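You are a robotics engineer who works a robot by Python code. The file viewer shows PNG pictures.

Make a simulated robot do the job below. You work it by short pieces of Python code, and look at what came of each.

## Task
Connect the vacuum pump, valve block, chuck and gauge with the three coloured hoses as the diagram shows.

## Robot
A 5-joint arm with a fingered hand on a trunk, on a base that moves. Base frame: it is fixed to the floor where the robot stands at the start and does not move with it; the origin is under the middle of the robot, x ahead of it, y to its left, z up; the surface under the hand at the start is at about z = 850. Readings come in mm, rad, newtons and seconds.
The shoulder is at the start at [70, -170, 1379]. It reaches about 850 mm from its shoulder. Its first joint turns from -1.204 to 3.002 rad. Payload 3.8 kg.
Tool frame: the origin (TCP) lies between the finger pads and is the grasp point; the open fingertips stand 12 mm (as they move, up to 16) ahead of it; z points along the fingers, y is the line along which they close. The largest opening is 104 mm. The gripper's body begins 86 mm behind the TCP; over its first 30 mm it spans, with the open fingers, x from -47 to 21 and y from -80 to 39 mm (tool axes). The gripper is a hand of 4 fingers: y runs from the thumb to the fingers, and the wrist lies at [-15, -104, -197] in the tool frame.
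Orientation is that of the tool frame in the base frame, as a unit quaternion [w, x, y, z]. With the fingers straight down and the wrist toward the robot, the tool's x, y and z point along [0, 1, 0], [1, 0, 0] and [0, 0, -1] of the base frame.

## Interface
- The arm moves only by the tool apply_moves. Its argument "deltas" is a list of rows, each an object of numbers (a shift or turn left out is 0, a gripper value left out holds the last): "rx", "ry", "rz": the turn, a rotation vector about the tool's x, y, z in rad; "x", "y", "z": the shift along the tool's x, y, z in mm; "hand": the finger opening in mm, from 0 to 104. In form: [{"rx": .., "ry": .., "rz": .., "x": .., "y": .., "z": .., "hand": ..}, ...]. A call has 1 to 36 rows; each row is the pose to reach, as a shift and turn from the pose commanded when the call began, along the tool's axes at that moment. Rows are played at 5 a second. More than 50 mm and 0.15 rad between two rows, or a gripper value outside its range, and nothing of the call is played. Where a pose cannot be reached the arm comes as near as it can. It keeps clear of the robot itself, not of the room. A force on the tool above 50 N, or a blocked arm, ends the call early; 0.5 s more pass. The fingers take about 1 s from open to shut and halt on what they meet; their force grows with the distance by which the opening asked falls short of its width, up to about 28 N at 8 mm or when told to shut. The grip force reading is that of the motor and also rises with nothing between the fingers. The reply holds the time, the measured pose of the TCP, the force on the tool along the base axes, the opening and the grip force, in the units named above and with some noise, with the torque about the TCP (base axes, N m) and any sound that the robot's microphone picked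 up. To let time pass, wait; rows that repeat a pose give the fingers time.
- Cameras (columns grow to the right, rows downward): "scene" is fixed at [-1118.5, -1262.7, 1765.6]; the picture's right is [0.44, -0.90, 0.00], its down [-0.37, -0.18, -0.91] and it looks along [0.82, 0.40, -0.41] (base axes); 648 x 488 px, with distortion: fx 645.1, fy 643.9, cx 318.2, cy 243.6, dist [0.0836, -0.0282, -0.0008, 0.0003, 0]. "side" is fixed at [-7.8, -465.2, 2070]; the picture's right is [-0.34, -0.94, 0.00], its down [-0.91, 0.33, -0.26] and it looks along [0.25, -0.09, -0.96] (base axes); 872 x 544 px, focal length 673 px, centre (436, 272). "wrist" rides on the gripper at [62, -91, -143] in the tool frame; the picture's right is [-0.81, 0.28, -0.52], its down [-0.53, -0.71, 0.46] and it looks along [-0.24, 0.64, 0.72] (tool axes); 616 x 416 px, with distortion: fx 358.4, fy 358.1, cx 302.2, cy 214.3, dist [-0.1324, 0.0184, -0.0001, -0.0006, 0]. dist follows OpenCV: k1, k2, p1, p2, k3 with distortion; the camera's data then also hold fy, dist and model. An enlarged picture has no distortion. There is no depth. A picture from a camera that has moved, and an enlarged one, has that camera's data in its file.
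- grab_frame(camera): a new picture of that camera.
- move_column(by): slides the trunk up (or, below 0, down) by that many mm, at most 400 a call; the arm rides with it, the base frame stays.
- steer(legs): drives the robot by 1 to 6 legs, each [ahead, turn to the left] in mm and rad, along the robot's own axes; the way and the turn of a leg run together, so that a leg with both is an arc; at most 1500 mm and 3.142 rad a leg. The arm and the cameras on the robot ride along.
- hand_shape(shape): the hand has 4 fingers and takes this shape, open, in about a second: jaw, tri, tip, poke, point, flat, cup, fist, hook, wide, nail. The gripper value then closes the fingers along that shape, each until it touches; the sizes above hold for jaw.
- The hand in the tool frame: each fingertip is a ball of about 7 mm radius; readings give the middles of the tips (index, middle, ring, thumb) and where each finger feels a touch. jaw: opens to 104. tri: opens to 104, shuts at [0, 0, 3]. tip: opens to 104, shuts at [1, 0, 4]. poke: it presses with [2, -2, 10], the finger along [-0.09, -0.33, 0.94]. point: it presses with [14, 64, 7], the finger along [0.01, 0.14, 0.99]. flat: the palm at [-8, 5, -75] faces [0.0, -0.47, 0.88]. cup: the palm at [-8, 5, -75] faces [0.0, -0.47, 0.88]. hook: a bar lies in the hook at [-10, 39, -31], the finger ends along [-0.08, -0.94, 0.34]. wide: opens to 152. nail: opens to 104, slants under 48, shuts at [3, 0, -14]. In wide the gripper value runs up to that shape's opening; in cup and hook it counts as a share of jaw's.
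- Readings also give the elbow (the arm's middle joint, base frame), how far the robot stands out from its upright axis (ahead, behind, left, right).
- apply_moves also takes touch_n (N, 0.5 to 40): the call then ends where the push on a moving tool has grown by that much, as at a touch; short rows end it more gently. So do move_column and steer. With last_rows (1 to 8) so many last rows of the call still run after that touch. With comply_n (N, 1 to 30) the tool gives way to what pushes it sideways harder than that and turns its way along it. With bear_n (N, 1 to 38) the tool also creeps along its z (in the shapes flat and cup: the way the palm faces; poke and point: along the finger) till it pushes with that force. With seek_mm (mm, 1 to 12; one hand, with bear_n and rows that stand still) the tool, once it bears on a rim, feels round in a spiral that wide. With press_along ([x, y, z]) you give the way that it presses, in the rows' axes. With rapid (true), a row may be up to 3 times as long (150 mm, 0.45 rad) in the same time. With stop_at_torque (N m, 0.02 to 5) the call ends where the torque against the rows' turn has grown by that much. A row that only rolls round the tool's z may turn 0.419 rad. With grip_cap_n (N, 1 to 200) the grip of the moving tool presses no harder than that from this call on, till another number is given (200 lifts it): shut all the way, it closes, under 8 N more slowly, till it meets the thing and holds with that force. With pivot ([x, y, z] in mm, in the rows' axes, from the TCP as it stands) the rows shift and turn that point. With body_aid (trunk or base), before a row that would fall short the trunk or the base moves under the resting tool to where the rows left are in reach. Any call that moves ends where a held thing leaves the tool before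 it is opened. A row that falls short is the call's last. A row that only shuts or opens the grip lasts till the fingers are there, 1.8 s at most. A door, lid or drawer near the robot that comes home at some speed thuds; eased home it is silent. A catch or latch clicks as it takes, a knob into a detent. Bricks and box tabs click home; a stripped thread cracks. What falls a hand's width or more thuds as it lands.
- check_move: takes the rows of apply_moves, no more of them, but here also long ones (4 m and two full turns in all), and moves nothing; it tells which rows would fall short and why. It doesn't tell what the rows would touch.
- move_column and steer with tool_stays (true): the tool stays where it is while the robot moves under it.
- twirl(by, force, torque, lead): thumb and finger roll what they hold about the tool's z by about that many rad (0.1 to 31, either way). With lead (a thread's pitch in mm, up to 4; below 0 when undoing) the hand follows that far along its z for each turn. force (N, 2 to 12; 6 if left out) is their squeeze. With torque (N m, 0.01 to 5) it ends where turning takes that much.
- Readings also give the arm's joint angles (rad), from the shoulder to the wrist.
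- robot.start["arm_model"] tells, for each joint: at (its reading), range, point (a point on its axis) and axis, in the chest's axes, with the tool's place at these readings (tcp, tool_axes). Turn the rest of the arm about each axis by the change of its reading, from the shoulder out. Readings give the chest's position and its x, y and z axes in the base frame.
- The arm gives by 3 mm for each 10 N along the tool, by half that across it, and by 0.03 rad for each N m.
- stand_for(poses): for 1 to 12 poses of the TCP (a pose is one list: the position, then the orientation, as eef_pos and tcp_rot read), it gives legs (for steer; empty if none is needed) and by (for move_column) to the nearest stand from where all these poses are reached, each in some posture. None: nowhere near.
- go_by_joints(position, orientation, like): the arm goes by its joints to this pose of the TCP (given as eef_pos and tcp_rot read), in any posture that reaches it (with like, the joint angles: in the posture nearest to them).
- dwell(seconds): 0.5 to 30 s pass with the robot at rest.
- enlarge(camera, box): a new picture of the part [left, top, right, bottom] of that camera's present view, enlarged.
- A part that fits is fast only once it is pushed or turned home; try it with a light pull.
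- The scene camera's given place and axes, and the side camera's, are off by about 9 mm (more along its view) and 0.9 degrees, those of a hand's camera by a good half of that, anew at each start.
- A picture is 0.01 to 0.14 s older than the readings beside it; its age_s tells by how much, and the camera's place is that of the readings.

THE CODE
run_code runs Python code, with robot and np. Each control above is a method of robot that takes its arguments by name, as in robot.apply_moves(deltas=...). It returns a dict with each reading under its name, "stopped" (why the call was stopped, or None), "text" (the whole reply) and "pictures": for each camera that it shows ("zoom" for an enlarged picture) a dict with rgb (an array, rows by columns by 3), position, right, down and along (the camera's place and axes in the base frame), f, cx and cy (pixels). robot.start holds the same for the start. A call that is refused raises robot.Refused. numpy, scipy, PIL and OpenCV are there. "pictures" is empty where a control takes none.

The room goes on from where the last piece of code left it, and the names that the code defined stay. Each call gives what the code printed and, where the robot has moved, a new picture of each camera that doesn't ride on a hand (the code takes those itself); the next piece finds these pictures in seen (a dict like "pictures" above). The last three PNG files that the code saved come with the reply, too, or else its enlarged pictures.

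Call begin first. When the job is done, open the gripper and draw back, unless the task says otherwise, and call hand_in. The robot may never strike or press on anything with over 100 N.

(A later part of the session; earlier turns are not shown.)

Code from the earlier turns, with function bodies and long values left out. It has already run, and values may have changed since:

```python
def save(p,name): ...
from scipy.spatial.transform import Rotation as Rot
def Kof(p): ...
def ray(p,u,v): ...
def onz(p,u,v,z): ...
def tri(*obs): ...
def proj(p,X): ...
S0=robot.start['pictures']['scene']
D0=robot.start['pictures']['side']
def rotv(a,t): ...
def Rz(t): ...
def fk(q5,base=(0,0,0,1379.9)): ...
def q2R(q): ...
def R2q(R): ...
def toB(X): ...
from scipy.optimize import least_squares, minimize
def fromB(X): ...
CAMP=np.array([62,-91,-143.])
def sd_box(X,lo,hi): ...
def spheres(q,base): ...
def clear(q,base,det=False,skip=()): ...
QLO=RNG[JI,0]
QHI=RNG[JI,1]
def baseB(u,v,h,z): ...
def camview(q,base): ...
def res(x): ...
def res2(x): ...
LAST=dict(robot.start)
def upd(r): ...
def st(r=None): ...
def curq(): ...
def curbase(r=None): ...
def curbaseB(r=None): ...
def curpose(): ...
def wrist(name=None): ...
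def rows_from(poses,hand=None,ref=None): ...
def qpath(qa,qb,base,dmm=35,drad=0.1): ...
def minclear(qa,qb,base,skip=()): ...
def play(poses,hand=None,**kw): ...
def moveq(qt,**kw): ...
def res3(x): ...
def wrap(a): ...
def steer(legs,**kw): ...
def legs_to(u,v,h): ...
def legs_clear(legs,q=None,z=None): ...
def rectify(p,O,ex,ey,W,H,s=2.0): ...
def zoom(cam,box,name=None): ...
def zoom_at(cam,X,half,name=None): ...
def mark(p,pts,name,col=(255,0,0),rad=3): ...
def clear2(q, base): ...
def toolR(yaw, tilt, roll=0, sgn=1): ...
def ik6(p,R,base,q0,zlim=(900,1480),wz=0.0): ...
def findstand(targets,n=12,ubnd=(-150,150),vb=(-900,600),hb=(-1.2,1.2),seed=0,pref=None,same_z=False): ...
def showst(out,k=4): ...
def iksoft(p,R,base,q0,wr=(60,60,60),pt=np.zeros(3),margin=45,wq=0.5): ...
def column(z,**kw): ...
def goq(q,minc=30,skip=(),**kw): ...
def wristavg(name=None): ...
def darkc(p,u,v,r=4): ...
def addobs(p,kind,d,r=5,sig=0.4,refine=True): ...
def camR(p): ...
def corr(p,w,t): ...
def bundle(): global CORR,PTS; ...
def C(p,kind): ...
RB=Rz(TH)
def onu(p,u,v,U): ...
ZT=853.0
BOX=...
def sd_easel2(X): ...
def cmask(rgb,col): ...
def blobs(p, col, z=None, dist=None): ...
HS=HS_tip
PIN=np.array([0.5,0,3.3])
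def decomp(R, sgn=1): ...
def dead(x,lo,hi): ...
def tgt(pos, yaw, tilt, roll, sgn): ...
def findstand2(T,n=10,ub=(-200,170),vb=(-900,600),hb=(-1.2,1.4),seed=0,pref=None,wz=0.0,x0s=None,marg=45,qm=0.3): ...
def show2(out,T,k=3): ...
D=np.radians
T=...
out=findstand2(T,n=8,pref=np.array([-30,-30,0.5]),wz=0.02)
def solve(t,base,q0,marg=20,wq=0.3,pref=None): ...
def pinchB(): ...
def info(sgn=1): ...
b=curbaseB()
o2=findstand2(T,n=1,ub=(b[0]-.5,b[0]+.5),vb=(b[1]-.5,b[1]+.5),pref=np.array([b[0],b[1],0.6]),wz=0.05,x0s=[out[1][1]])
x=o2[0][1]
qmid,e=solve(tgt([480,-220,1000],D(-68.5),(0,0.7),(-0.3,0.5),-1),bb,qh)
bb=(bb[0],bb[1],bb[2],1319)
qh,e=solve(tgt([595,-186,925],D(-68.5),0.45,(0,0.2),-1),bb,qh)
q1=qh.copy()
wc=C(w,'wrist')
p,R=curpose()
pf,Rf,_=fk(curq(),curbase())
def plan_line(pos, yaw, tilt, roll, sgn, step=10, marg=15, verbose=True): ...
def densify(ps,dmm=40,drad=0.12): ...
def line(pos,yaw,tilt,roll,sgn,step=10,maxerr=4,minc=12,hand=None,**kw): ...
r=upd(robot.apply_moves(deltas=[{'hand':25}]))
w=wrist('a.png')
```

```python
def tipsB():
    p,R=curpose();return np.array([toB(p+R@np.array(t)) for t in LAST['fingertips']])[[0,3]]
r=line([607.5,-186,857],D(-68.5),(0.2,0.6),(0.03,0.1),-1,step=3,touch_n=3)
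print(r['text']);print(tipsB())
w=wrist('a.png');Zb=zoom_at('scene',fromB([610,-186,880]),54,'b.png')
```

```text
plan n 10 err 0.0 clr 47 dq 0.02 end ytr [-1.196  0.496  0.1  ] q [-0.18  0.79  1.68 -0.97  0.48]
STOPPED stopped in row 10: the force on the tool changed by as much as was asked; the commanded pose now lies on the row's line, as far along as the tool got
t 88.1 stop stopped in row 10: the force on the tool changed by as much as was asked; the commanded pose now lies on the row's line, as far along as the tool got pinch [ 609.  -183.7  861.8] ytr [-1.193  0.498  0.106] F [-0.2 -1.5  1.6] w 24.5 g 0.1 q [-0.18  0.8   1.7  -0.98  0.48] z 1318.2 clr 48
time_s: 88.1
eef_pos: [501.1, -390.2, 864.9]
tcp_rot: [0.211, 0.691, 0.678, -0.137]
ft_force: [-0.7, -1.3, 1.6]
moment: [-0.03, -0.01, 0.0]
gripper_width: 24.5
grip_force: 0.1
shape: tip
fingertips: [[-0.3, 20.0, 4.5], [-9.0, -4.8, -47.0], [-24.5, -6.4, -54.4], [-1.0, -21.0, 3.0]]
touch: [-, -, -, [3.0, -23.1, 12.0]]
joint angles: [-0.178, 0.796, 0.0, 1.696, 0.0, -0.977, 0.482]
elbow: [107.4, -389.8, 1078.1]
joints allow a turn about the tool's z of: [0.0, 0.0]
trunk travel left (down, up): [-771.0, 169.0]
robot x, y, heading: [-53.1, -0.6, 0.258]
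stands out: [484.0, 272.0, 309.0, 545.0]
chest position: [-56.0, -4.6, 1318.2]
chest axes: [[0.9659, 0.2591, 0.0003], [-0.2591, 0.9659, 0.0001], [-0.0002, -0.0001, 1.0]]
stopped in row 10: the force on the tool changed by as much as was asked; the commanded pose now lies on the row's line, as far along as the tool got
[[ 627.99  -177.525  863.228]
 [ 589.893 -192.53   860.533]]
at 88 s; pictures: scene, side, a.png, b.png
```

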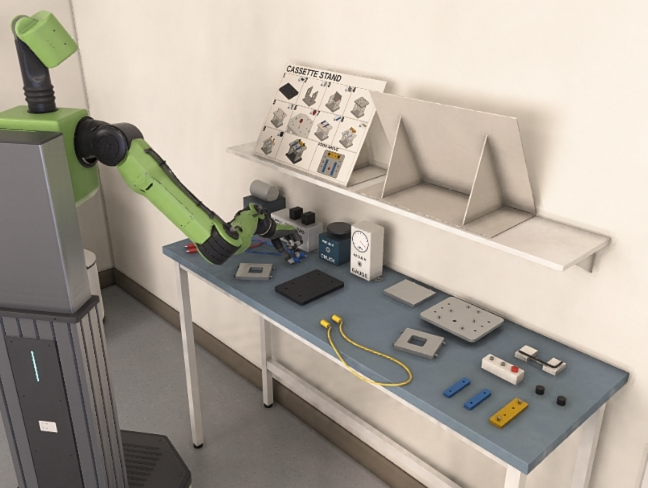

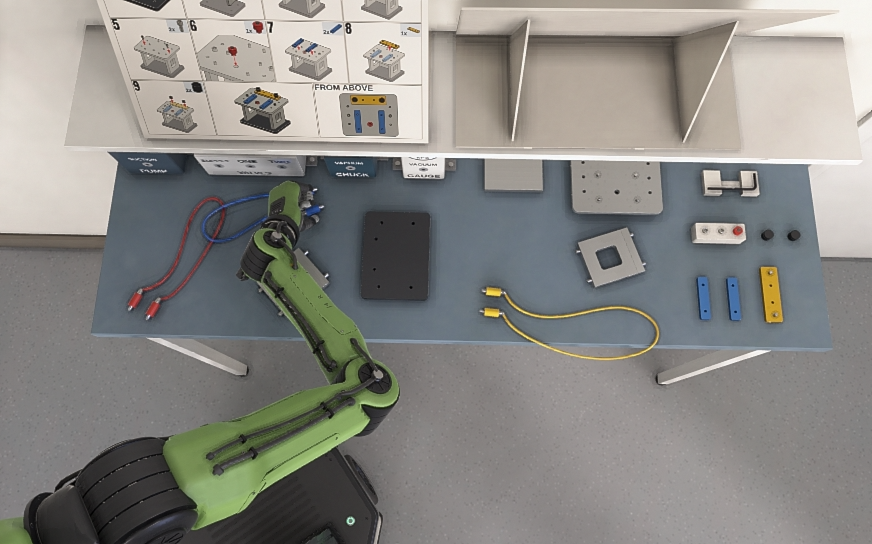

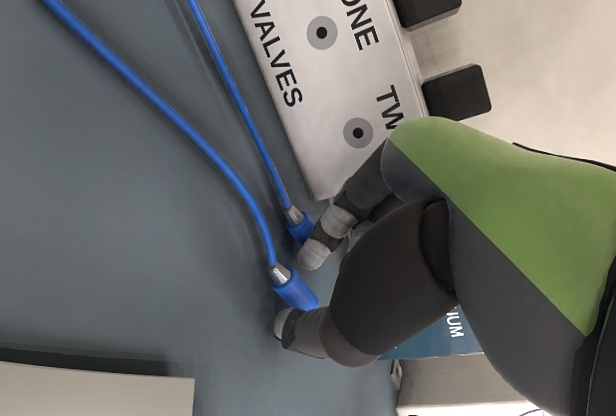

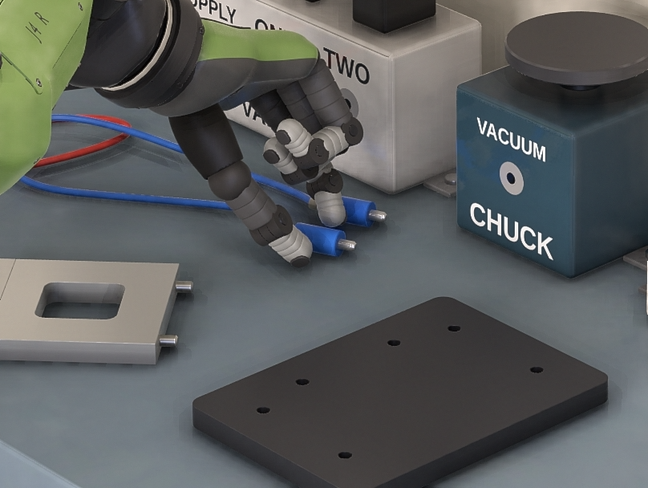

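```python
p,R=curpose();print('contact',toB(p+R@[3.0,-23.1,12.0]),LAST.get('touch'))
ZT=850.5;ZP=ZT+7.5
line([607.5,-186,865],D(-68.5),(0.2,0.65),(-0.04,0.0),-1,step=3)
line([607.5,-186,857],D(-68.5),(0.2,0.65),(-0.04,0.0),-1,step=1.5,touch_n=2.5)
print(LAST.get('touch'),tipsB())
```

```text
contact [ 589.208 -193.649  850.549] [None, None, None, [3.0, -23.1, 12.0]]
plan n 2 err 0.0 clr 42 dq 0.09 end ytr [-1.196  0.579  0.   ] q [-0.1   0.75  1.68 -1.12  0.32]
t 89.5 stop None pinch [ 606.4 -187.9  864.2] ytr [-1.197  0.578  0.003] F [-0.3 -0.4  0.3] w 24.8 g 0.0 q [-0.11  0.75  1.69 -1.12  0.33] z 1318.2 clr 43
plan n 5 err 0.0 clr 41 dq 0.01 end ytr [-1.196  0.567  0.   ] q [-0.1   0.74  1.66 -1.09  0.32]
STOPPED stopped in row 5: the force on the tool changed by as much as was asked; the commanded pose now lies on the row's line, as far along as the tool got
t 91.3 stop stopped in row 5: the force on the tool changed by as much as was asked; the commanded pose now lies on the row's line, as far along as the tool got pinch [ 608.  -186.1  858.2] ytr [-1.197  0.569  0.   ] F [ 0.8 -0.   1.3] w 24.7 g 0.0 q [-0.1   0.74  1.67 -1.1   0.32] z 1318.2 clr 41
[[3.4, 22.2, 12.8], None, None, None] [[ 627.143 -180.037  857.575]
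 [ 589.463 -193.791  859.084]]
at 91 s; pictures: scene, side
```

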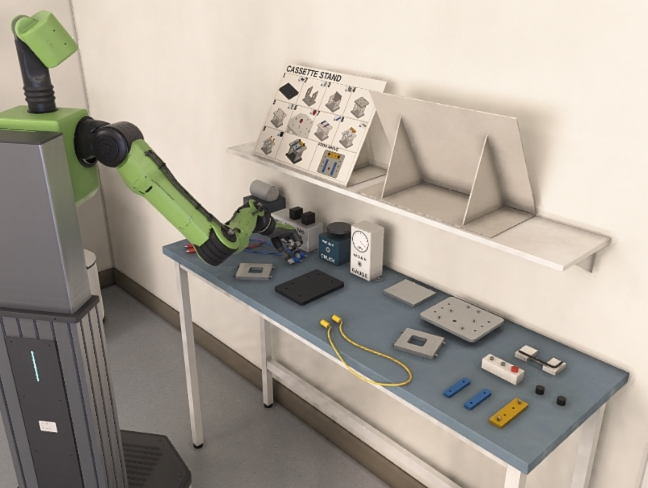

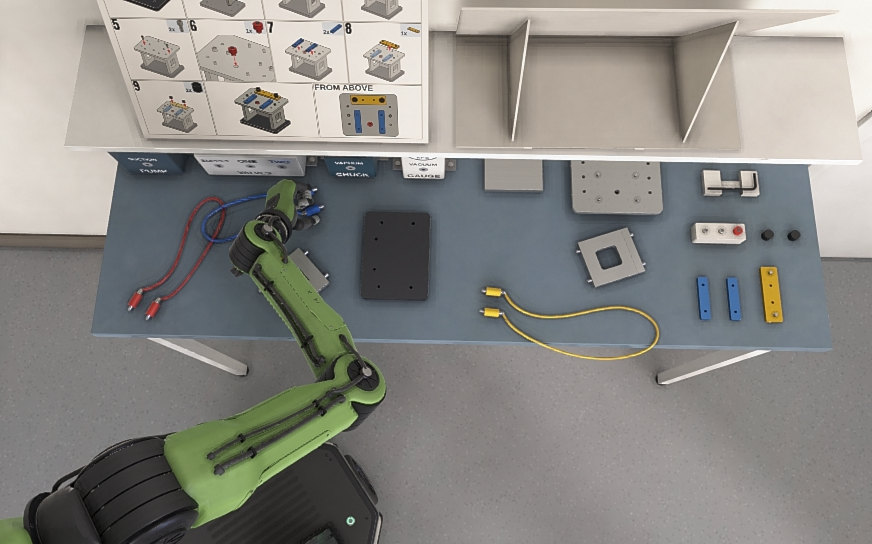

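```python
def shift(dB,hand=None,n=1,**kw):
    p,R=curpose();d=fromB(dB)
    return play([(p+d*(k+1)/n,R) for k in range(n)],hand=hand,**kw)
shift([0,0,0.5])
r=upd(robot.apply_moves(deltas=[{'hand':0}],grip_cap_n=12));info(-1);print(r['fingertips'],r.get('touch'))
line([604,-187,885],D(-68.5),(0.2,0.7),(-0.04,0.1),-1,step=6);print(LAST['fingertips'],LAST.get('touch'))
w=wrist('a.png');Zb=zoom_at('scene',fromB([610,-186,880]),54,'b.png')
```

```text
t 93.4 stop None pinch [ 608.5 -186.4  858.5] ytr [-1.197  0.572  0.   ] F [ 0.1 -1.9  2.8] w 10.3 g 6.6 q [-0.1   0.74  1.67 -1.1   0.32] z 1318.2 clr 41
[[0.9, 10.7, 3.5], [-8.9, -3.2, -52.2], [-25.4, -6.9, -60.0], [-0.6, -11.8, 2.8]] [[3.0, 8.7, 6.5], None, None, [2.0, -6.5, 4.2]]
plan n 5 err 0.0 clr 42 dq 0.02 end ytr [-1.196  0.604  0.005] q [-0.11  0.78  1.75 -1.18  0.33]
t 94.8 stop None pinch [ 604.5 -186.6  885. ] ytr [-1.195  0.606  0.004] F [-0.   0.1  0.3] w 7.9 g 6.0 q [-0.12  0.78  1.76 -1.18  0.34] z 1318.2 clr 52
[[0.9, 10.7, 3.5], [-8.4, -1.3, -57.9], [-24.7, -4.7, -65.0], [1.4, -12.9, 3.3]] [[1.1, 7.0, 6.0], None, None, [1.3, -7.3, 4.0]]
at 95 s; pictures: scene, side, a.png, b.png
```

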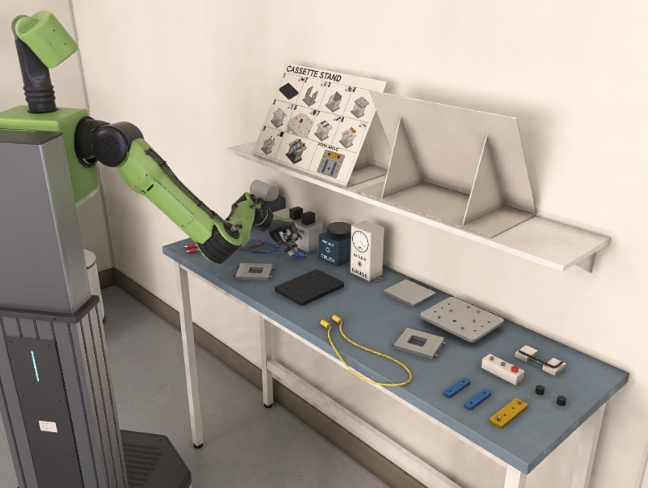

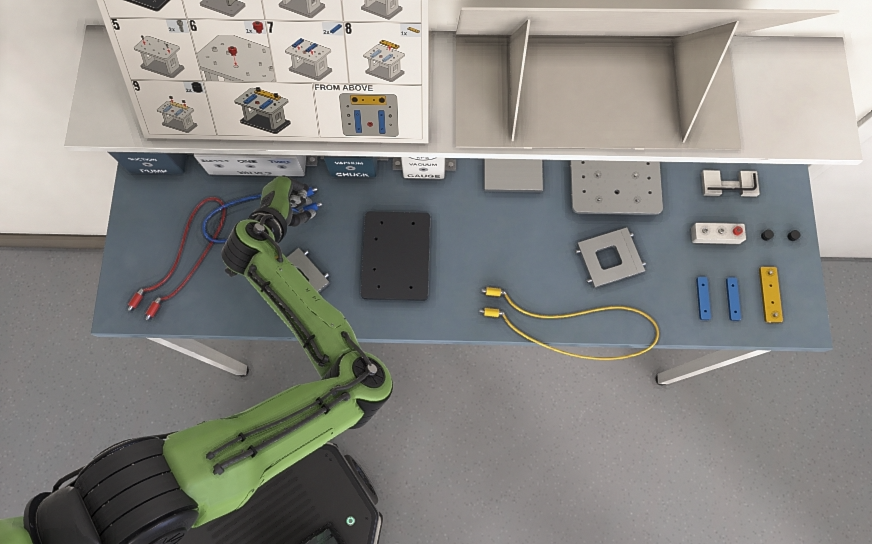

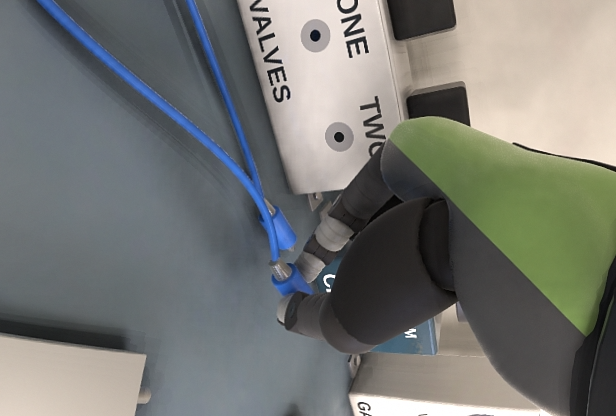

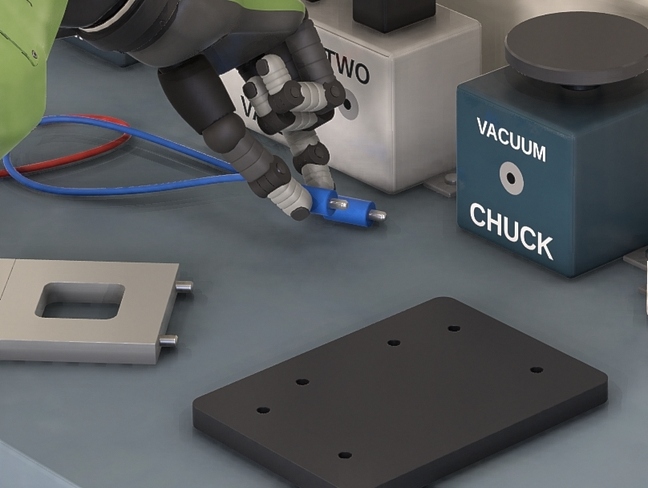

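```python
for yw in (-35,-25,-15,-5):
    print(yw);plan_line([598,-250,880],D(yw),(0.5,0.65),(-0.15,0.25),-1)
```

```text
-35
plan n 10 err 0.0 clr 53 dq 0.10 end ytr [-0.611  0.65  -0.03 ] q [-0.67  1.3   1.68 -0.4   0.61]
-25
plan n 13 err 0.0 clr 53 dq 0.10 end ytr [-0.436  0.65  -0.08 ] q [-0.73  1.37  1.64 -0.23  0.55]
-15
plan n 16 err 0.0 clr 53 dq 0.09 end ytr [-0.262  0.65  -0.114] q [-0.77  1.42  1.58 -0.05  0.46]
-5
plan n 19 err 0.0 clr 53 dq 0.17 end ytr [-0.087  0.65   0.002] q [-0.73  1.35  1.42  0.29  0.34]
at 95 s; pictures: none, as the robot has not moved
```

```python
line([598,-250,880],D(-8),(0.52,0.62),(-0.1,0.1),-1)
line([598,-250,863],D(-8),(0.52,0.62),(-0.06,0.06),-1,step=5)
line([598,-250,856],D(-8),(0.52,0.62),(-0.06,0.06),-1,step=1.5,touch_n=2.5)
shift([0,0,0.7])
r=upd(robot.apply_moves(deltas=[{'hand':14},{'hand':18},{'hand':24}]));info(-1)
line([590,-250,905],D(-12),(0.4,0.7),(-0.15,0.15),-1,step=8)
w=wrist('a.png');Zb=zoom_at('scene',fromB([600,-220,880]),54,'b.png')
```

```text
plan n 18 err 0.4 clr 55 dq 0.12 end ytr [-0.14   0.62  -0.011] q [-0.74  1.38  1.45  0.23  0.41]
t 99.1 stop None pinch [ 598.5 -250.6  879. ] ytr [-0.136  0.612 -0.004] F [-0.2  0.5  1. ] w 7.8 g 5.5 q [-0.74  1.38  1.44  0.25  0.42] z 1318.2 clr 79
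plan n 4 err 5.4 clr 64 dq 0.07 end ytr [-0.153  0.64   0.065] q [-0.69  1.27  1.4   0.3   0.34]
Traceback (most recent call last):
  File "code30", line 3, in <module>
    line([598,-250,863],D(-8),(0.52,0.62),(-0.06,0.06),-1,step=5)
    ~~~~^^^^^^^^^^^^^^^^^^^^^^^^^^^^^^^^^^^^^^^^^^^^^^^^^^^^^^^^^
  File "code25", line 30, in line
    if em>maxerr or cm<minc or dq>0.45: raise Exception('bad plan')
                                        ^^^^^^^^^^^^^^^^^^^^^^^^^^^
Exception: bad plan
at 99 s; pictures: scene, side
```

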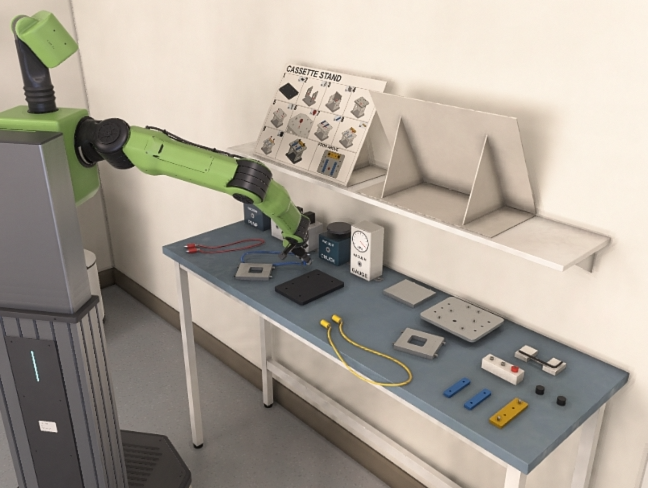

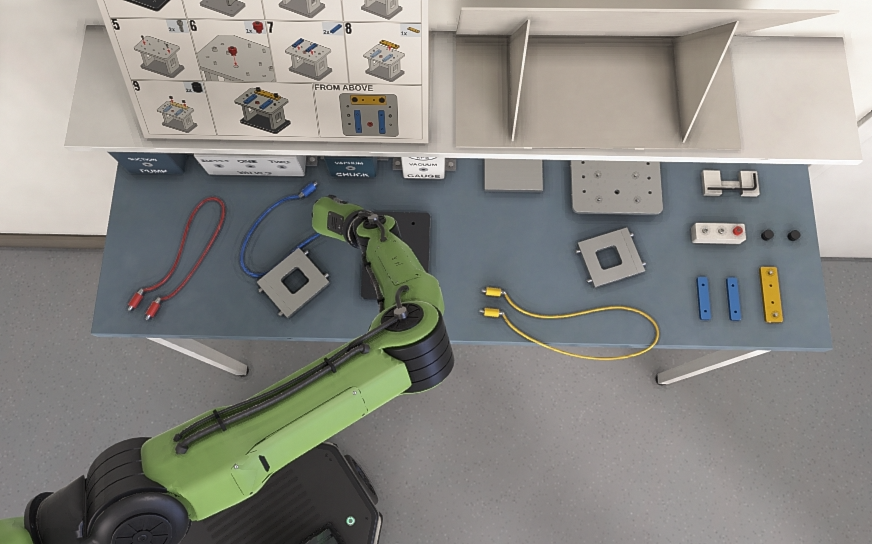

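```python
z0=curbase()[3]
column(z0-15);info(-1)
column(curbase()[3]-9,touch_n=2.5);info(-1);print(LAST.get('touch'),tipsB())
w=wrist('a.png');Zb=zoom_at('scene',fromB([600,-200,880]),54,'b.png');Za=zoom_at('side',fromB([580,-170,860]),100,'c.png')
```

```text
t 100.0 stop None pinch [ 599.2 -250.2  866.6] ytr [-0.137  0.612 -0.005] F [ 0.4  0.6 -0.9] w 7.8 g 5.3 q [-0.74  1.38  1.44  0.25  0.42] z 1302.8 clr 64
COL STOPPED the force on the tool changed by as much as was asked; the commanded pose is now the measured one
t 101.2 stop the force on the tool changed by as much as was asked; the commanded pose is now the measured one pinch [ 599.7 -250.5  860.4] ytr [-0.137  0.612 -0.005] F [0.3 0.  1.3] w 8.4 g 5.6 q [-0.74  1.38  1.44  0.25  0.42] z 1298.7 clr 61
[[1.9, 6.8, 4.8], None, None, [0.4, -7.1, 4.8]] [[ 601.042 -239.739  859.517]
 [ 598.003 -262.834  860.841]]
at 101 s; pictures: scene, side, a.png, b.png, c.png
```

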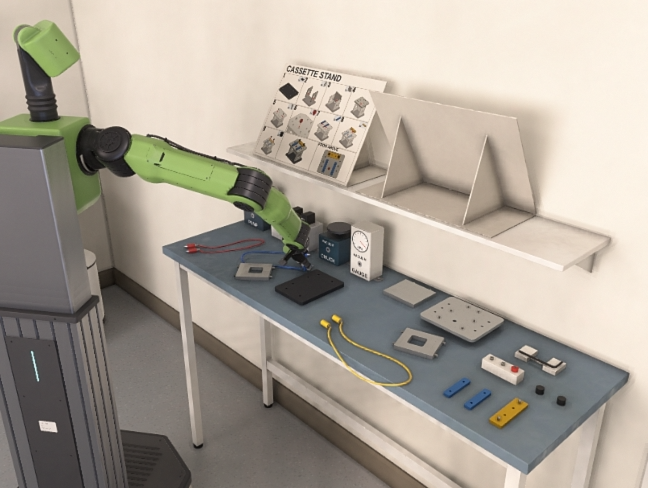

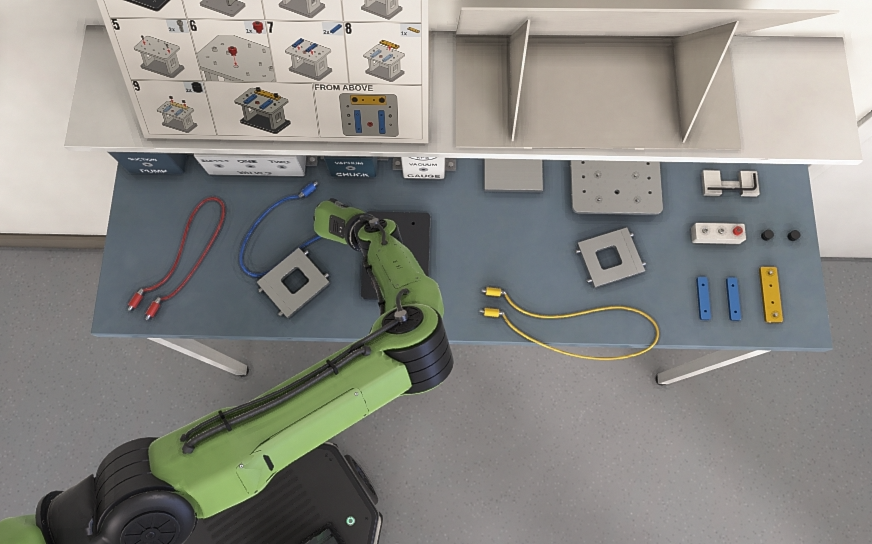

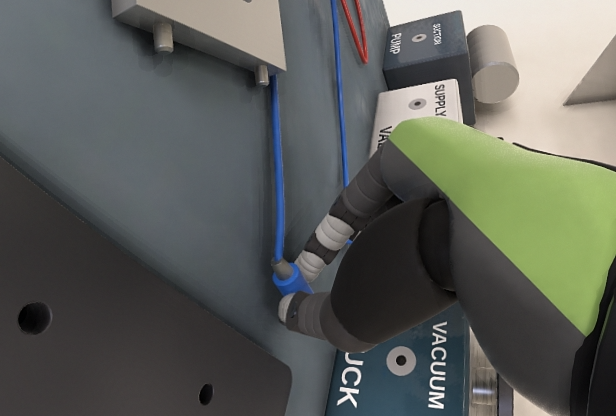

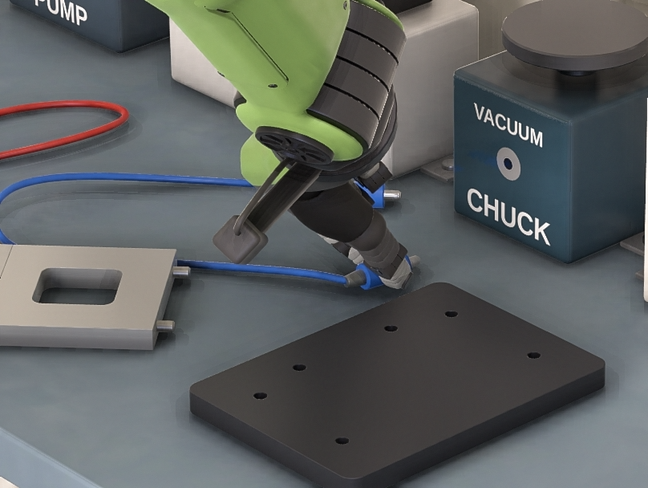

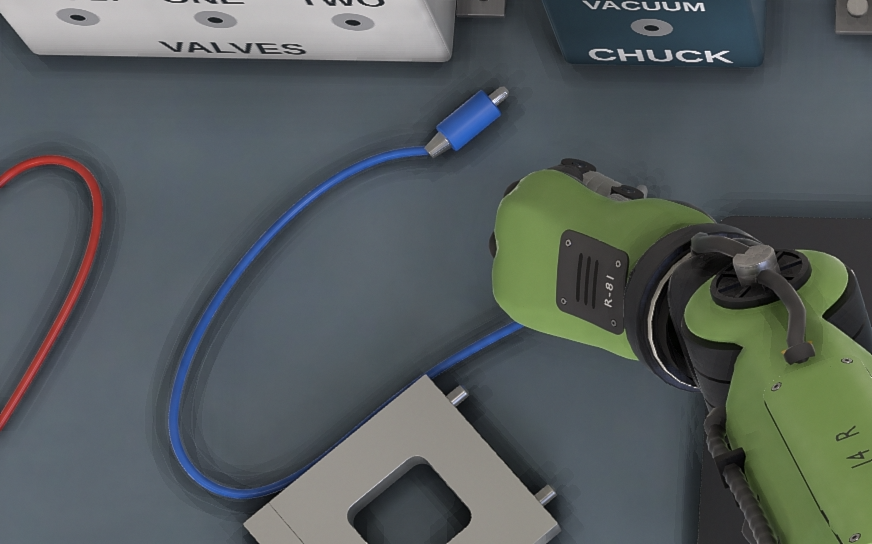

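```python
r=upd(robot.apply_moves(deltas=[{'hand':12},{'hand':16},{'hand':22}]));info(-1)
column(curbase()[3]+50);info(-1)
line([570,-215,935],D(-50),(0.3,0.7),(-0.15,0.3),-1,step=12)
w=wrist('a.png');Zb=zoom_at('scene',fromB([600,-200,880]),54,'b.png');Za=zoom_at('side',fromB([580,-170,860]),100,'c.png')
```

```text
t 102.7 stop None pinch [ 599.3 -250.5  860.4] ytr [-0.137  0.612 -0.005] F [-0.4 -0.1  0.4] w 22.2 g 0.1 q [-0.74  1.38  1.44  0.25  0.42] z 1298.7 clr 60
t 103.9 stop None pinch [ 598.7 -250.3  908.6] ytr [-0.136  0.609 -0.004] F [ 0.1 -0.8  0.1] w 22.5 g 0.0 q [-0.74  1.38  1.44  0.25  0.42] z 1347.7 clr 72
plan n 13 err 5.6 clr 41 dq 0.41 end ytr [-0.873  0.471  0.005] q [-0.85  1.6   1.89 -0.65  1.25]
Traceback (most recent call last):
  File "code32", line 4, in <module>
    line([570,-215,935],D(-50),(0.3,0.7),(-0.15,0.3),-1,step=12)
    ~~~~^^^^^^^^^^^^^^^^^^^^^^^^^^^^^^^^^^^^^^^^^^^^^^^^^^^^^^^^
  File "code25", line 30, in line
    if em>maxerr or cm<minc or dq>0.45: raise Exception('bad plan')
                                        ^^^^^^^^^^^^^^^^^^^^^^^^^^^
Exception: bad plan
at 104 s; pictures: scene, side
```

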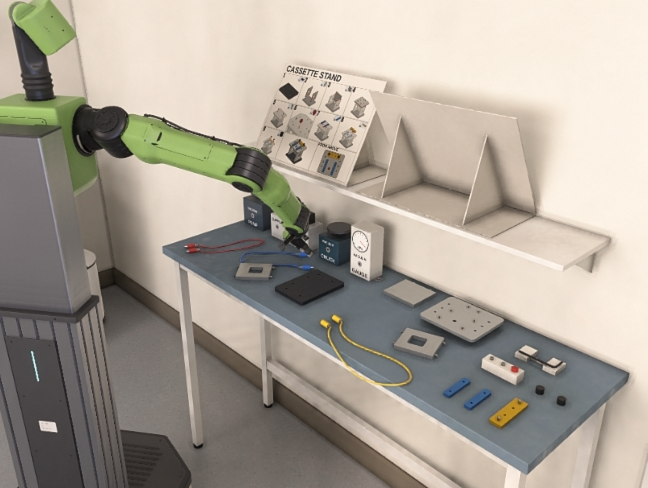

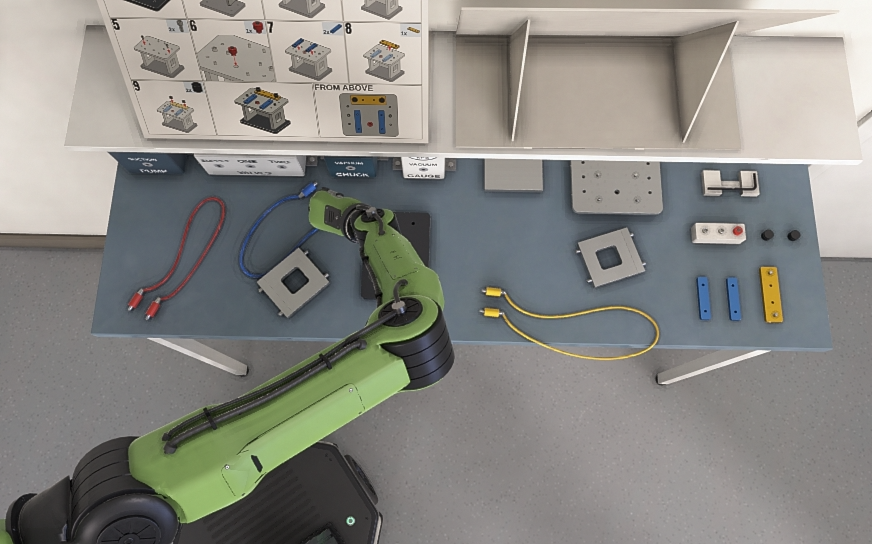

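```python
def plugpose(p,kind,tip,tail,z=None):
    pc=C(p,kind);z=z or ZP;T_=toB(onz(pc,*tip,z));L_=toB(onz(pc,*tail,z));d=T_-L_
    return (T_+L_)/2,np.degrees(np.arctan2(d[1],d[0])),np.linalg.norm(d)
Za=zoom_at('side',fromB([640,-190,860]),73,'c.png');Zb=zoom_at('scene',fromB([600,-200,880]),54,'b.png')
pc=C(Za,'side');print([(c.round(0),toB(onz(pc,*c,ZP)).round(1),a) for c,a in blobs(pc,'blue')])
def fingerclear(pos,R,skip=('bench',)):
    p=fromB(pos)-R@PIN;S=(HS[:,:3]@R.T+p)@RB
    return np.array([sd_box(S,*v)-HS[:,3] for k,v in BOX.items() if k not in skip]).min(0).round(0)
for tilt in (0.55,0.7):
  for roll in (0,0.1,0.2): print(tilt,roll,fingerclear([651,-176,859],toolR(D(-52),tilt,roll,-1)))
```

```text
[(array([406., 239.]), array([ 651.2, -175.7,  858. ]), np.int32(3367))]
0.55 0 [  6.   4.   2.  41.  56.  66.  -3.  21.   9.  52.  96. 154. 152.]
0.55 0.1 [  6.   5.   5.  41.  57.  69.   1.  26.  16.  59. 102. 161. 159.]
0.55 0.2 [  7.   7.   8.  40.  57.  73.   6.  30.  23.  66. 109. 167. 166.]
0.7 0 [  6.   5.   5.  41.  57.  69.   2.  26.  16.  60. 103. 162. 159.]
0.7 0.1 [  6.   6.   7.  41.  58.  72.   6.  31.  23.  66. 110. 167. 166.]
0.7 0.2 [  6.   8.  10.  40.  59.  75.  10.  35.  29.  73. 117. 172. 172.]
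at 104 s; pictures: c.png, b.png
```

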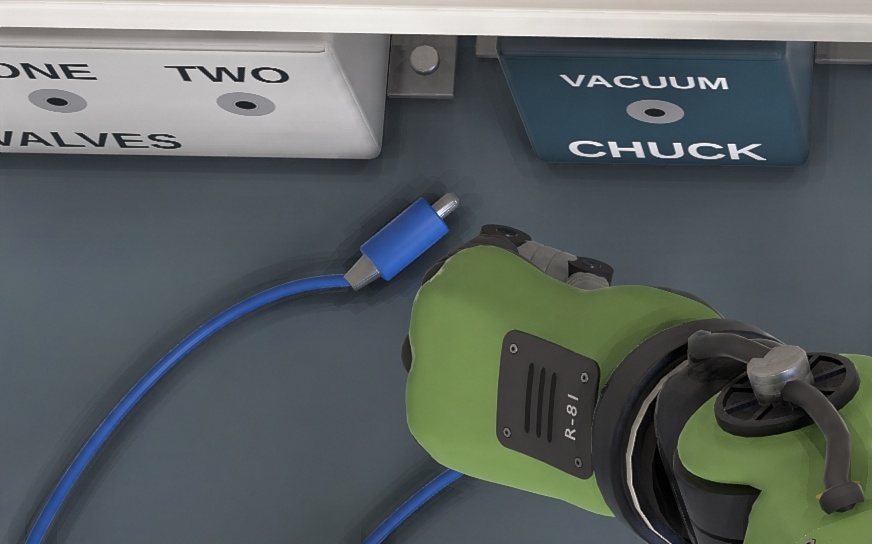

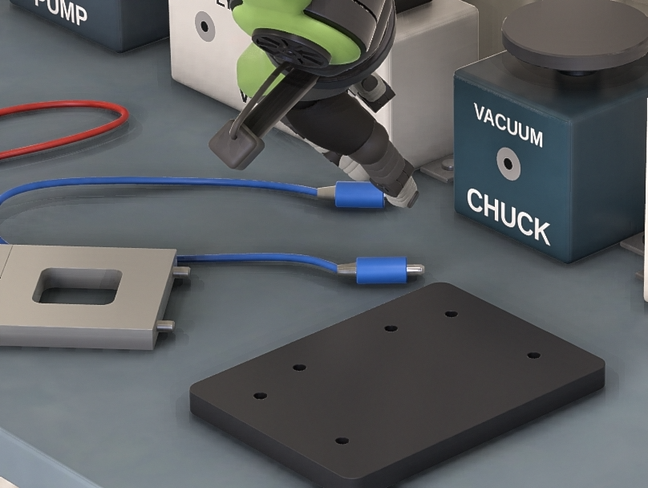

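```python
print(plugpose(Za,'side',(457,197),(349,284)))
T=[tgt([651,-176,859],D(-52),(0.65,0.75),(0.1,0.2),-1),tgt([600,-165,859],(D(-35),D(-15)),(0.6,0.8),(-0.1,0.25),-1)]
b=curbaseB()
for z in (1280,1300,1320,1340,1360):
    bb=baseB(*b[:3],z)
    for t in T:
        q,e=solve(t,bb,np.array([-0.4,1.0,1.6,-0.5,0.5]),marg=10);print(z,q.round(2),round(e,1),np.array(decomp(fk(q,bb)[1],-1)).round(2),round(clear2(q,bb).min()))
```

```text
(array([ 650.631, -174.898,  858.   ]), np.float64(-46.80456953061431), np.float64(45.1300753475761))
1280 [-0.18  0.87  1.67 -0.75  0.3 ] 0.0 [-0.91  0.65  0.17] 25
1280 [-0.47  1.09  1.8  -0.47  0.46] 0.0 [-0.61  0.62  0.17] 47
1300 [-0.14  0.81  1.61 -0.73  0.23] 0.0 [-0.91  0.65  0.14] 23
1300 [-0.44  1.01  1.73 -0.39  0.41] 0.0 [-0.61  0.6   0.2 ] 46
1320 [-0.11  0.76  1.55 -0.71  0.17] 0.0 [-0.91  0.65  0.11] 21
1320 [-0.41  0.93  1.66 -0.33  0.34] 0.0 [-0.61  0.6   0.22] 45
1340 [-0.09  0.72  1.48 -0.67  0.12] 1.1 [-0.9   0.64  0.1 ] 20
1340 [-0.37  0.86  1.59 -0.27  0.27] 0.0 [-0.61  0.6   0.23] 43
1360 [-0.06  0.69  1.4  -0.61  0.08] 3.2 [-0.9   0.63  0.09] 19
1360 [-0.33  0.79  1.52 -0.23  0.19] 0.0 [-0.61  0.62  0.23] 41
at 104 s; pictures: none, as the robot has not moved
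```

```python
def gosolve(t,q0=None,minc=15,marg=15,maxerr=5,**kw):
    q,e=solve(t,curbase(),curq() if q0 is None else np.array(q0,float),marg=marg)
    m=minclear2(curq(),q,curbase());print('gosolve q',q.round(2),'err %.1f'%e,'clr %.0f'%m[0],'finger clr %.0f'%m[1])
    if e>maxerr or m[0]<minc or m[1]<3: raise Exception('bad plan')
    r=moveq(q,**kw);info(t.sgn);return r
def minclear2(qa,qb,base):
    ts=np.linspace(0,1,25)
    return min(clear2(qa+(qb-qa)*t,base).min() for t in ts),min(clear(qa+(qb-qa)*t,base)[10:18].min() for t in ts)
column(1335)
gosolve(tgt([625,-185,905],D(-47),(0.6,0.75),(0.05,0.25),-1),q0=[-0.3,0.9,1.6,-0.6,0.3])
column(1318)
r=upd(robot.apply_moves(deltas=[{'hand':18}]));print(r['gripper_width'],r['fingertips'])
line([650.3,-176,880],D(-47),(0.62,0.75),(0.08,0.16),-1,step=6,touch_n=4)
w=wrist('a.png');Zb=zoom_at('scene',fromB([630,-180,880]),54,'b.png')
wc=C(w,'wrist');print([(toB(onz(wc,*c,ZP)).round(1),a) for c,a in blobs(wc,'blue',dist=200)])
```

```text
gosolve q [-0.31  0.94  1.72 -0.68  0.35] err 0.0 clr 64 finger clr 34
t 106.8 stop None pinch [ 626.8 -183.3  905.4] ytr [-0.815  0.662  0.137] F [-0.1 -0.8  0.3] w 22.5 g 0.1 q [-0.3   0.94  1.72 -0.67  0.35] z 1336.3 clr 64
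18.8 [[1.1, 15.2, 3.4], [-8.7, -3.7, -47.8], [-24.9, -6.3, -55.4], [0.1, -17.4, 3.2]]
plan n 5 err 0.0 clr 33 dq 0.03 end ytr [-0.82  0.68  0.16] q [-0.19  0.85  1.61 -0.63  0.23]
t 110.1 stop None pinch [ 649.2 -174.4  878.1] ytr [-0.82   0.682  0.154] F [-0.8 -0.9 -0.5] w 19.6 g 0.0 q [-0.19  0.84  1.61 -0.64  0.22] z 1318.8 clr 34
[(array([ 654.1, -178.8,  858. ]), np.int32(822)), (array([ 536.9, -160.7,  858. ]), np.int32(301)), (array([ 571.5, -195.3,  858. ]), np.int32(92))]
at 110 s; pictures: scene, side, a.png, b.png
```

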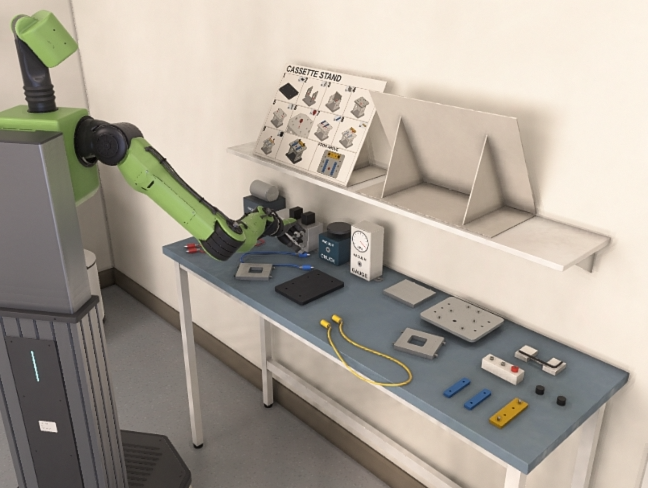

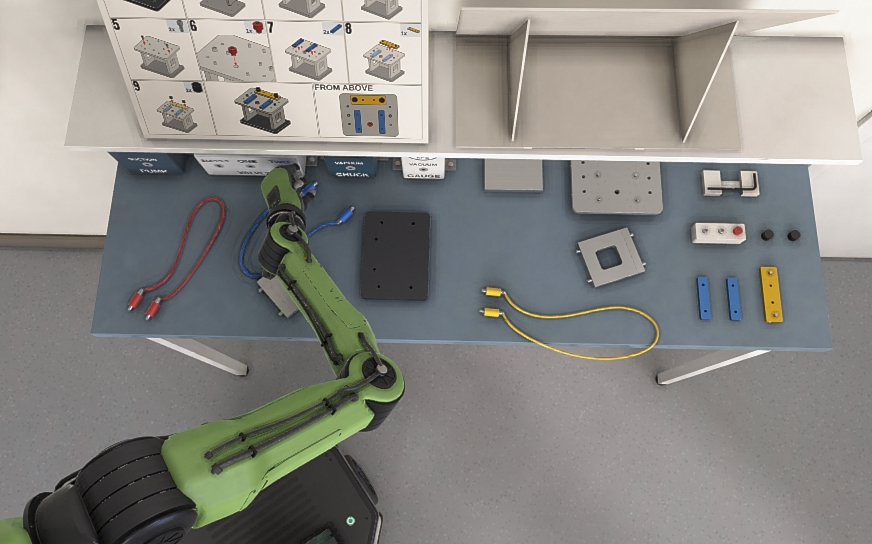

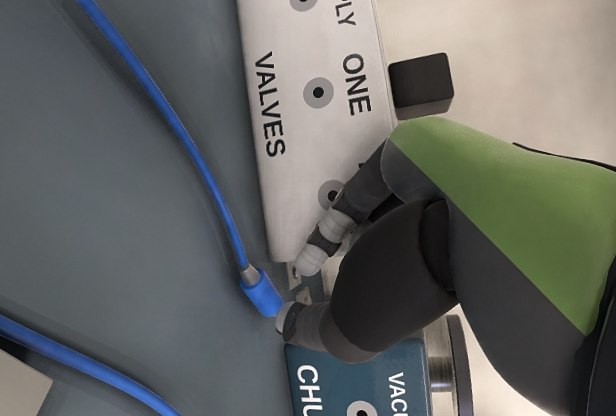

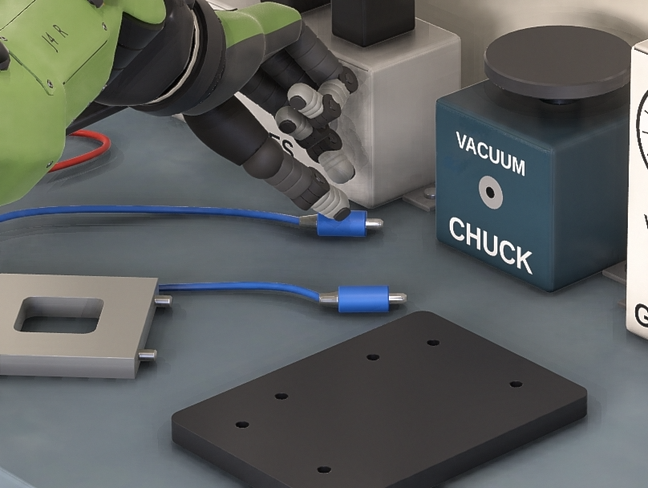

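```python
line([651.3,-176,857],D(-47),(0.62,0.75),(0.05,0.09),-1,step=2.5,touch_n=2.5)
print(LAST.get('touch'),tipsB())
if pinchB()[2]<861.5:
    shift([0,0,0.4])
    r=upd(robot.apply_moves(deltas=[{'hand':0}],grip_cap_n=12));info(-1);print(r['fingertips'],r.get('touch'))
    line([640,-176,875],D(-47),(0.62,0.75),(0.0,0.16),-1,step=5);print(LAST['fingertips'],LAST.get('touch'))
w=wrist('a.png');Zb=zoom_at('scene',fromB([630,-180,880]),54,'b.png')
```

```text
plan n 9 err 0.0 clr 26 dq 0.02 end ytr [-0.82   0.709  0.09 ] q [-0.13  0.77  1.54 -0.65  0.08]
t 112.2 stop None pinch [ 651.5 -176.9  859.8] ytr [-0.818  0.708  0.095] F [-0.5 -0.2 -0.1] w 19.6 g 0.0 q [-0.14  0.78  1.55 -0.65  0.1 ] z 1318.9 clr 26
[None, None, None, [3.4, -20.3, 11.3]] [[ 662.353 -166.203  860.76 ]
 [ 639.033 -188.89   858.465]]
t 114.1 stop None pinch [ 651.1 -177.7  859.8] ytr [-0.818  0.708  0.095] F [-0.1  0.3  0.3] w 12.3 g 5.3 q [-0.14  0.78  1.54 -0.65  0.1 ] z 1318.8 clr 26
[[1.3, 12.1, 2.6], [-9.3, -3.6, -52.4], [-25.3, -7.2, -61.4], [-0.9, -11.7, 2.5]] [[0.7, 7.4, 4.1], None, None, [1.1, -7.6, 4.1]]
plan n 4 err 0.0 clr 29 dq 0.03 end ytr [-0.82   0.716  0.083] q [-0.18  0.82  1.64 -0.72  0.13]
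t 115.2 stop None pinch [ 641.9 -175.   874.5] ytr [-0.826  0.715  0.084] F [-0.2  0.2  0.6] w 12.3 g 5.3 q [-0.17  0.81  1.63 -0.72  0.13] z 1318.8 clr 37
[[1.3, 12.1, 2.6], [-7.8, -3.2, -57.0], [-25.5, -4.9, -64.2], [-0.9, -11.7, 2.5]] [[0.7, 6.6, 4.0], None, None, [1.0, -7.1, 4.2]]
at 115 s; pictures: scene, side, a.png, b.png
```

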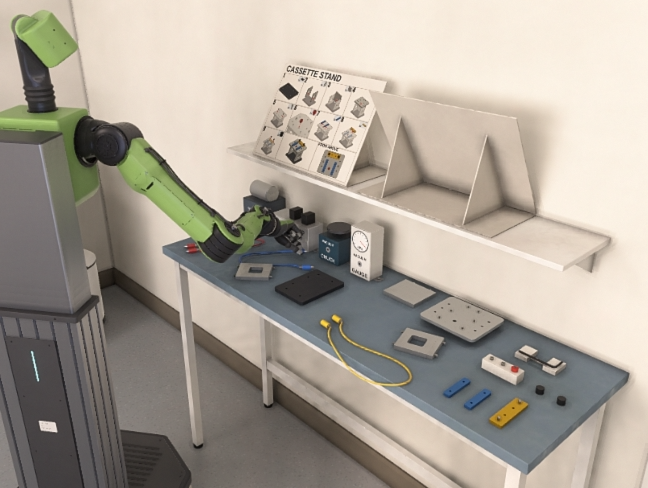

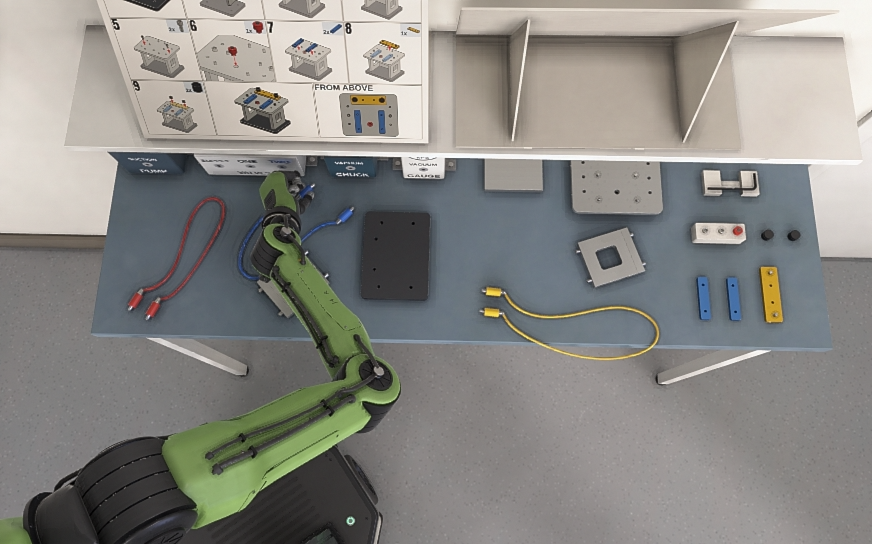

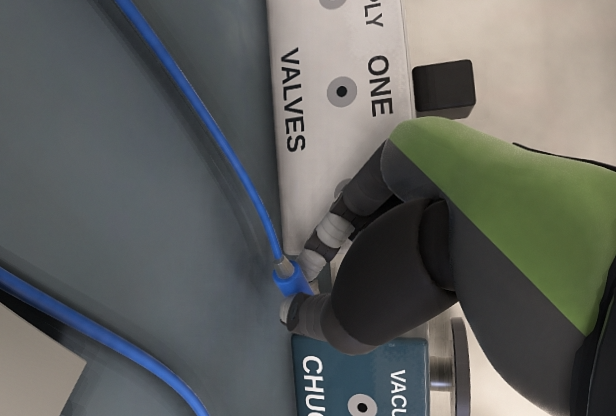

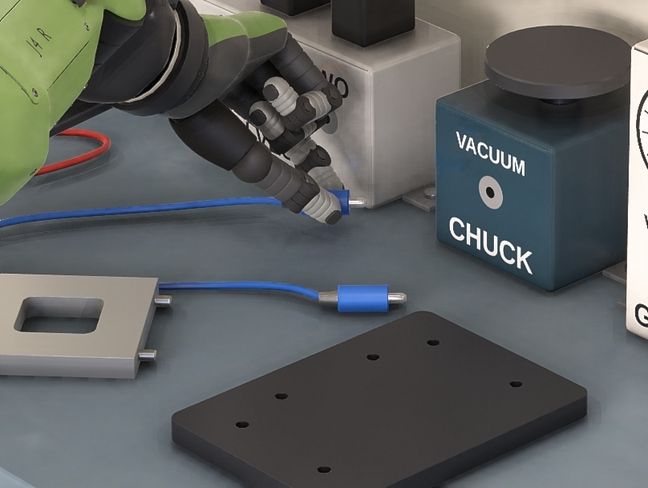

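```python
b=curbaseB()
for z in (1200,1240,1280,1320,1360):
    bb=baseB(*b[:3],z)
    for U in (645,667):
        t=tgt([U,-129,895],0,0.71,(-0.3,0.5),-1)
        q,e=solve(t,bb,np.array([-0.6,1.2,1.4,0.2,0.3]),marg=30);cl=clear2(q,bb);print(z,U,q.round(2),round(e,1),np.array(decomp(fk(q,bb)[1],-1)).round(2),round(cl.min()),cl.argmin())
print(fingerclear([667,-129,895],toolR(0,0.71,0,-1)))
# lines of sight to the nipple tip, in the tool frame
R=toolR(0,0.71,0,-1);tip=fromB([675,-129,895]);p=fromB([652,-129,895])-R@PIN
for nm,c in (('scene',S0['position']),('side',D0['position']),('wrist',p+R@CAMP)):
    d=(c-tip)/np.linalg.norm(c-tip);S=HS[:,:3]@R.T+p;t=np.clip((S-tip)@d,0,None);print(nm,(np.linalg.norm(S-tip-t[:,None]*d,axis=1)-HS[:,3]).round(0))
```

```text
1200 645 [-0.39  1.31  1.41  0.57  0.56] 5.5 [0.02 0.69 0.5 ] 34 13
1200 667 [-0.36  1.29  1.41  0.52  0.55] 3.5 [-0.01  0.72  0.5 ] 35 13
1240 645 [-0.39  1.2   1.42  0.52  0.46] 4.2 [-0.02  0.73  0.5 ] 35 13
1240 667 [-0.35  1.18  1.4   0.48  0.44] 12.3 [-0.05  0.76  0.51] 35 13
1280 645 [-0.37  1.08  1.39  0.49  0.34] 12.7 [-0.06  0.76  0.51] 35 13
1280 667 [-0.32  1.06  1.37  0.47  0.32] 19.4 [-0.09  0.79  0.52] 33 13
1320 645 [-0.33  0.95  1.34  0.48  0.21] 21.2 [-0.11  0.8   0.53] 33 13
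1320 667 [-0.27  0.92  1.3   0.47  0.19] 27.5 [-0.14  0.83  0.54] 29 13
1360 645 [-0.27  0.82  1.24  0.51  0.08] 31.5 [-0.16  0.85  0.54] 29 13
1360 667 [-0.21  0.79  1.19  0.5   0.06] 37.7 [-0.19  0.87  0.55] 25 13
[  5.  17.  31.   5.  14.  32.  14.  20.  41.  46.  76. 129. 119.]
scene [22. 39. 58.  5. -3. -2. 46. 34. 55. 20. 32. 39. 31.]
side [ 22.  35.  50.  19.  28.  31.  24.   9.  21.   5.  18. 110.  91.]
wrist [ 20.  34.  50.   4.   4.  -3.  39.  26.  41.  13.  31. -26.  13.]
at 115 s; pictures: none, as the robot has not moved
```

```python
plan_line([615,-115,874],(D(-30),D(-15)),(0.65,0.77),(-0.05,0.25),-1)
line([615,-115,874],(D(-30),D(-15)),(0.65,0.77),(-0.05,0.25),-1,step=8)
column(curbase()[3]-8)
column(curbase()[3]-10,touch_n=2.5);info(-1);print(LAST.get('touch'),tipsB())
r=upd(robot.apply_moves(deltas=[{'hand':14},{'hand':18},{'hand':22}]));info(-1)
column(curbase()[3]+50);info(-1)
w=wrist('a.png');Zb=zoom_at('scene',fromB([600,-170,880]),54,'b.png')
```

```text
plan n 7 err 0.0 clr 42 dq 0.06 end ytr [-0.524  0.77   0.162] q [-0.25  0.77  1.71 -0.47 -0.02]
plan n 9 err 0.0 clr 41 dq 0.05 end ytr [-0.524  0.77   0.162] q [-0.25  0.77  1.71 -0.47 -0.02]
t 118.1 stop None pinch [ 613.3 -116.4  873.5] ytr [-0.522  0.765  0.162] F [-0.1 -0.1 -0.7] w 12.3 g 5.3 q [-0.26  0.78  1.72 -0.48 -0.02] z 1318.8 clr 43
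COL STOPPED the force on the tool changed by as much as was asked; the commanded pose is now the measured one
t 120.4 stop the force on the tool changed by as much as was asked; the commanded pose is now the measured one pinch [ 611.1 -114.7  859.4] ytr [-0.523  0.768  0.161] F [ 0.8 -1.2  2.3] w 10.7 g 6.4 q [-0.27  0.78  1.72 -0.48 -0.01] z 1301.9 clr 28
[[0.9, 7.7, 3.7], None, None, [1.1, -7.8, 6.0]] [[ 617.274 -104.574  860.109]
 [ 604.971 -124.216  859.881]]
t 121.9 stop None pinch [ 611.1 -114.4  859.5] ytr [-0.523  0.768  0.161] F [-0.1  1.6  1.5] w 22.1 g 0.1 q [-0.27  0.78  1.72 -0.48 -0.01] z 1301.8 clr 28
t 123.1 stop None pinch [ 612.6 -114.7  909.5] ytr [-0.522  0.765  0.161] F [-0.2 -0.3 -0.4] w 21.1 g 0.1 q [-0.26  0.78  1.72 -0.48 -0.01] z 1352.0 clr 78
at 124 s; pictures: scene, side, a.png, b.png
```

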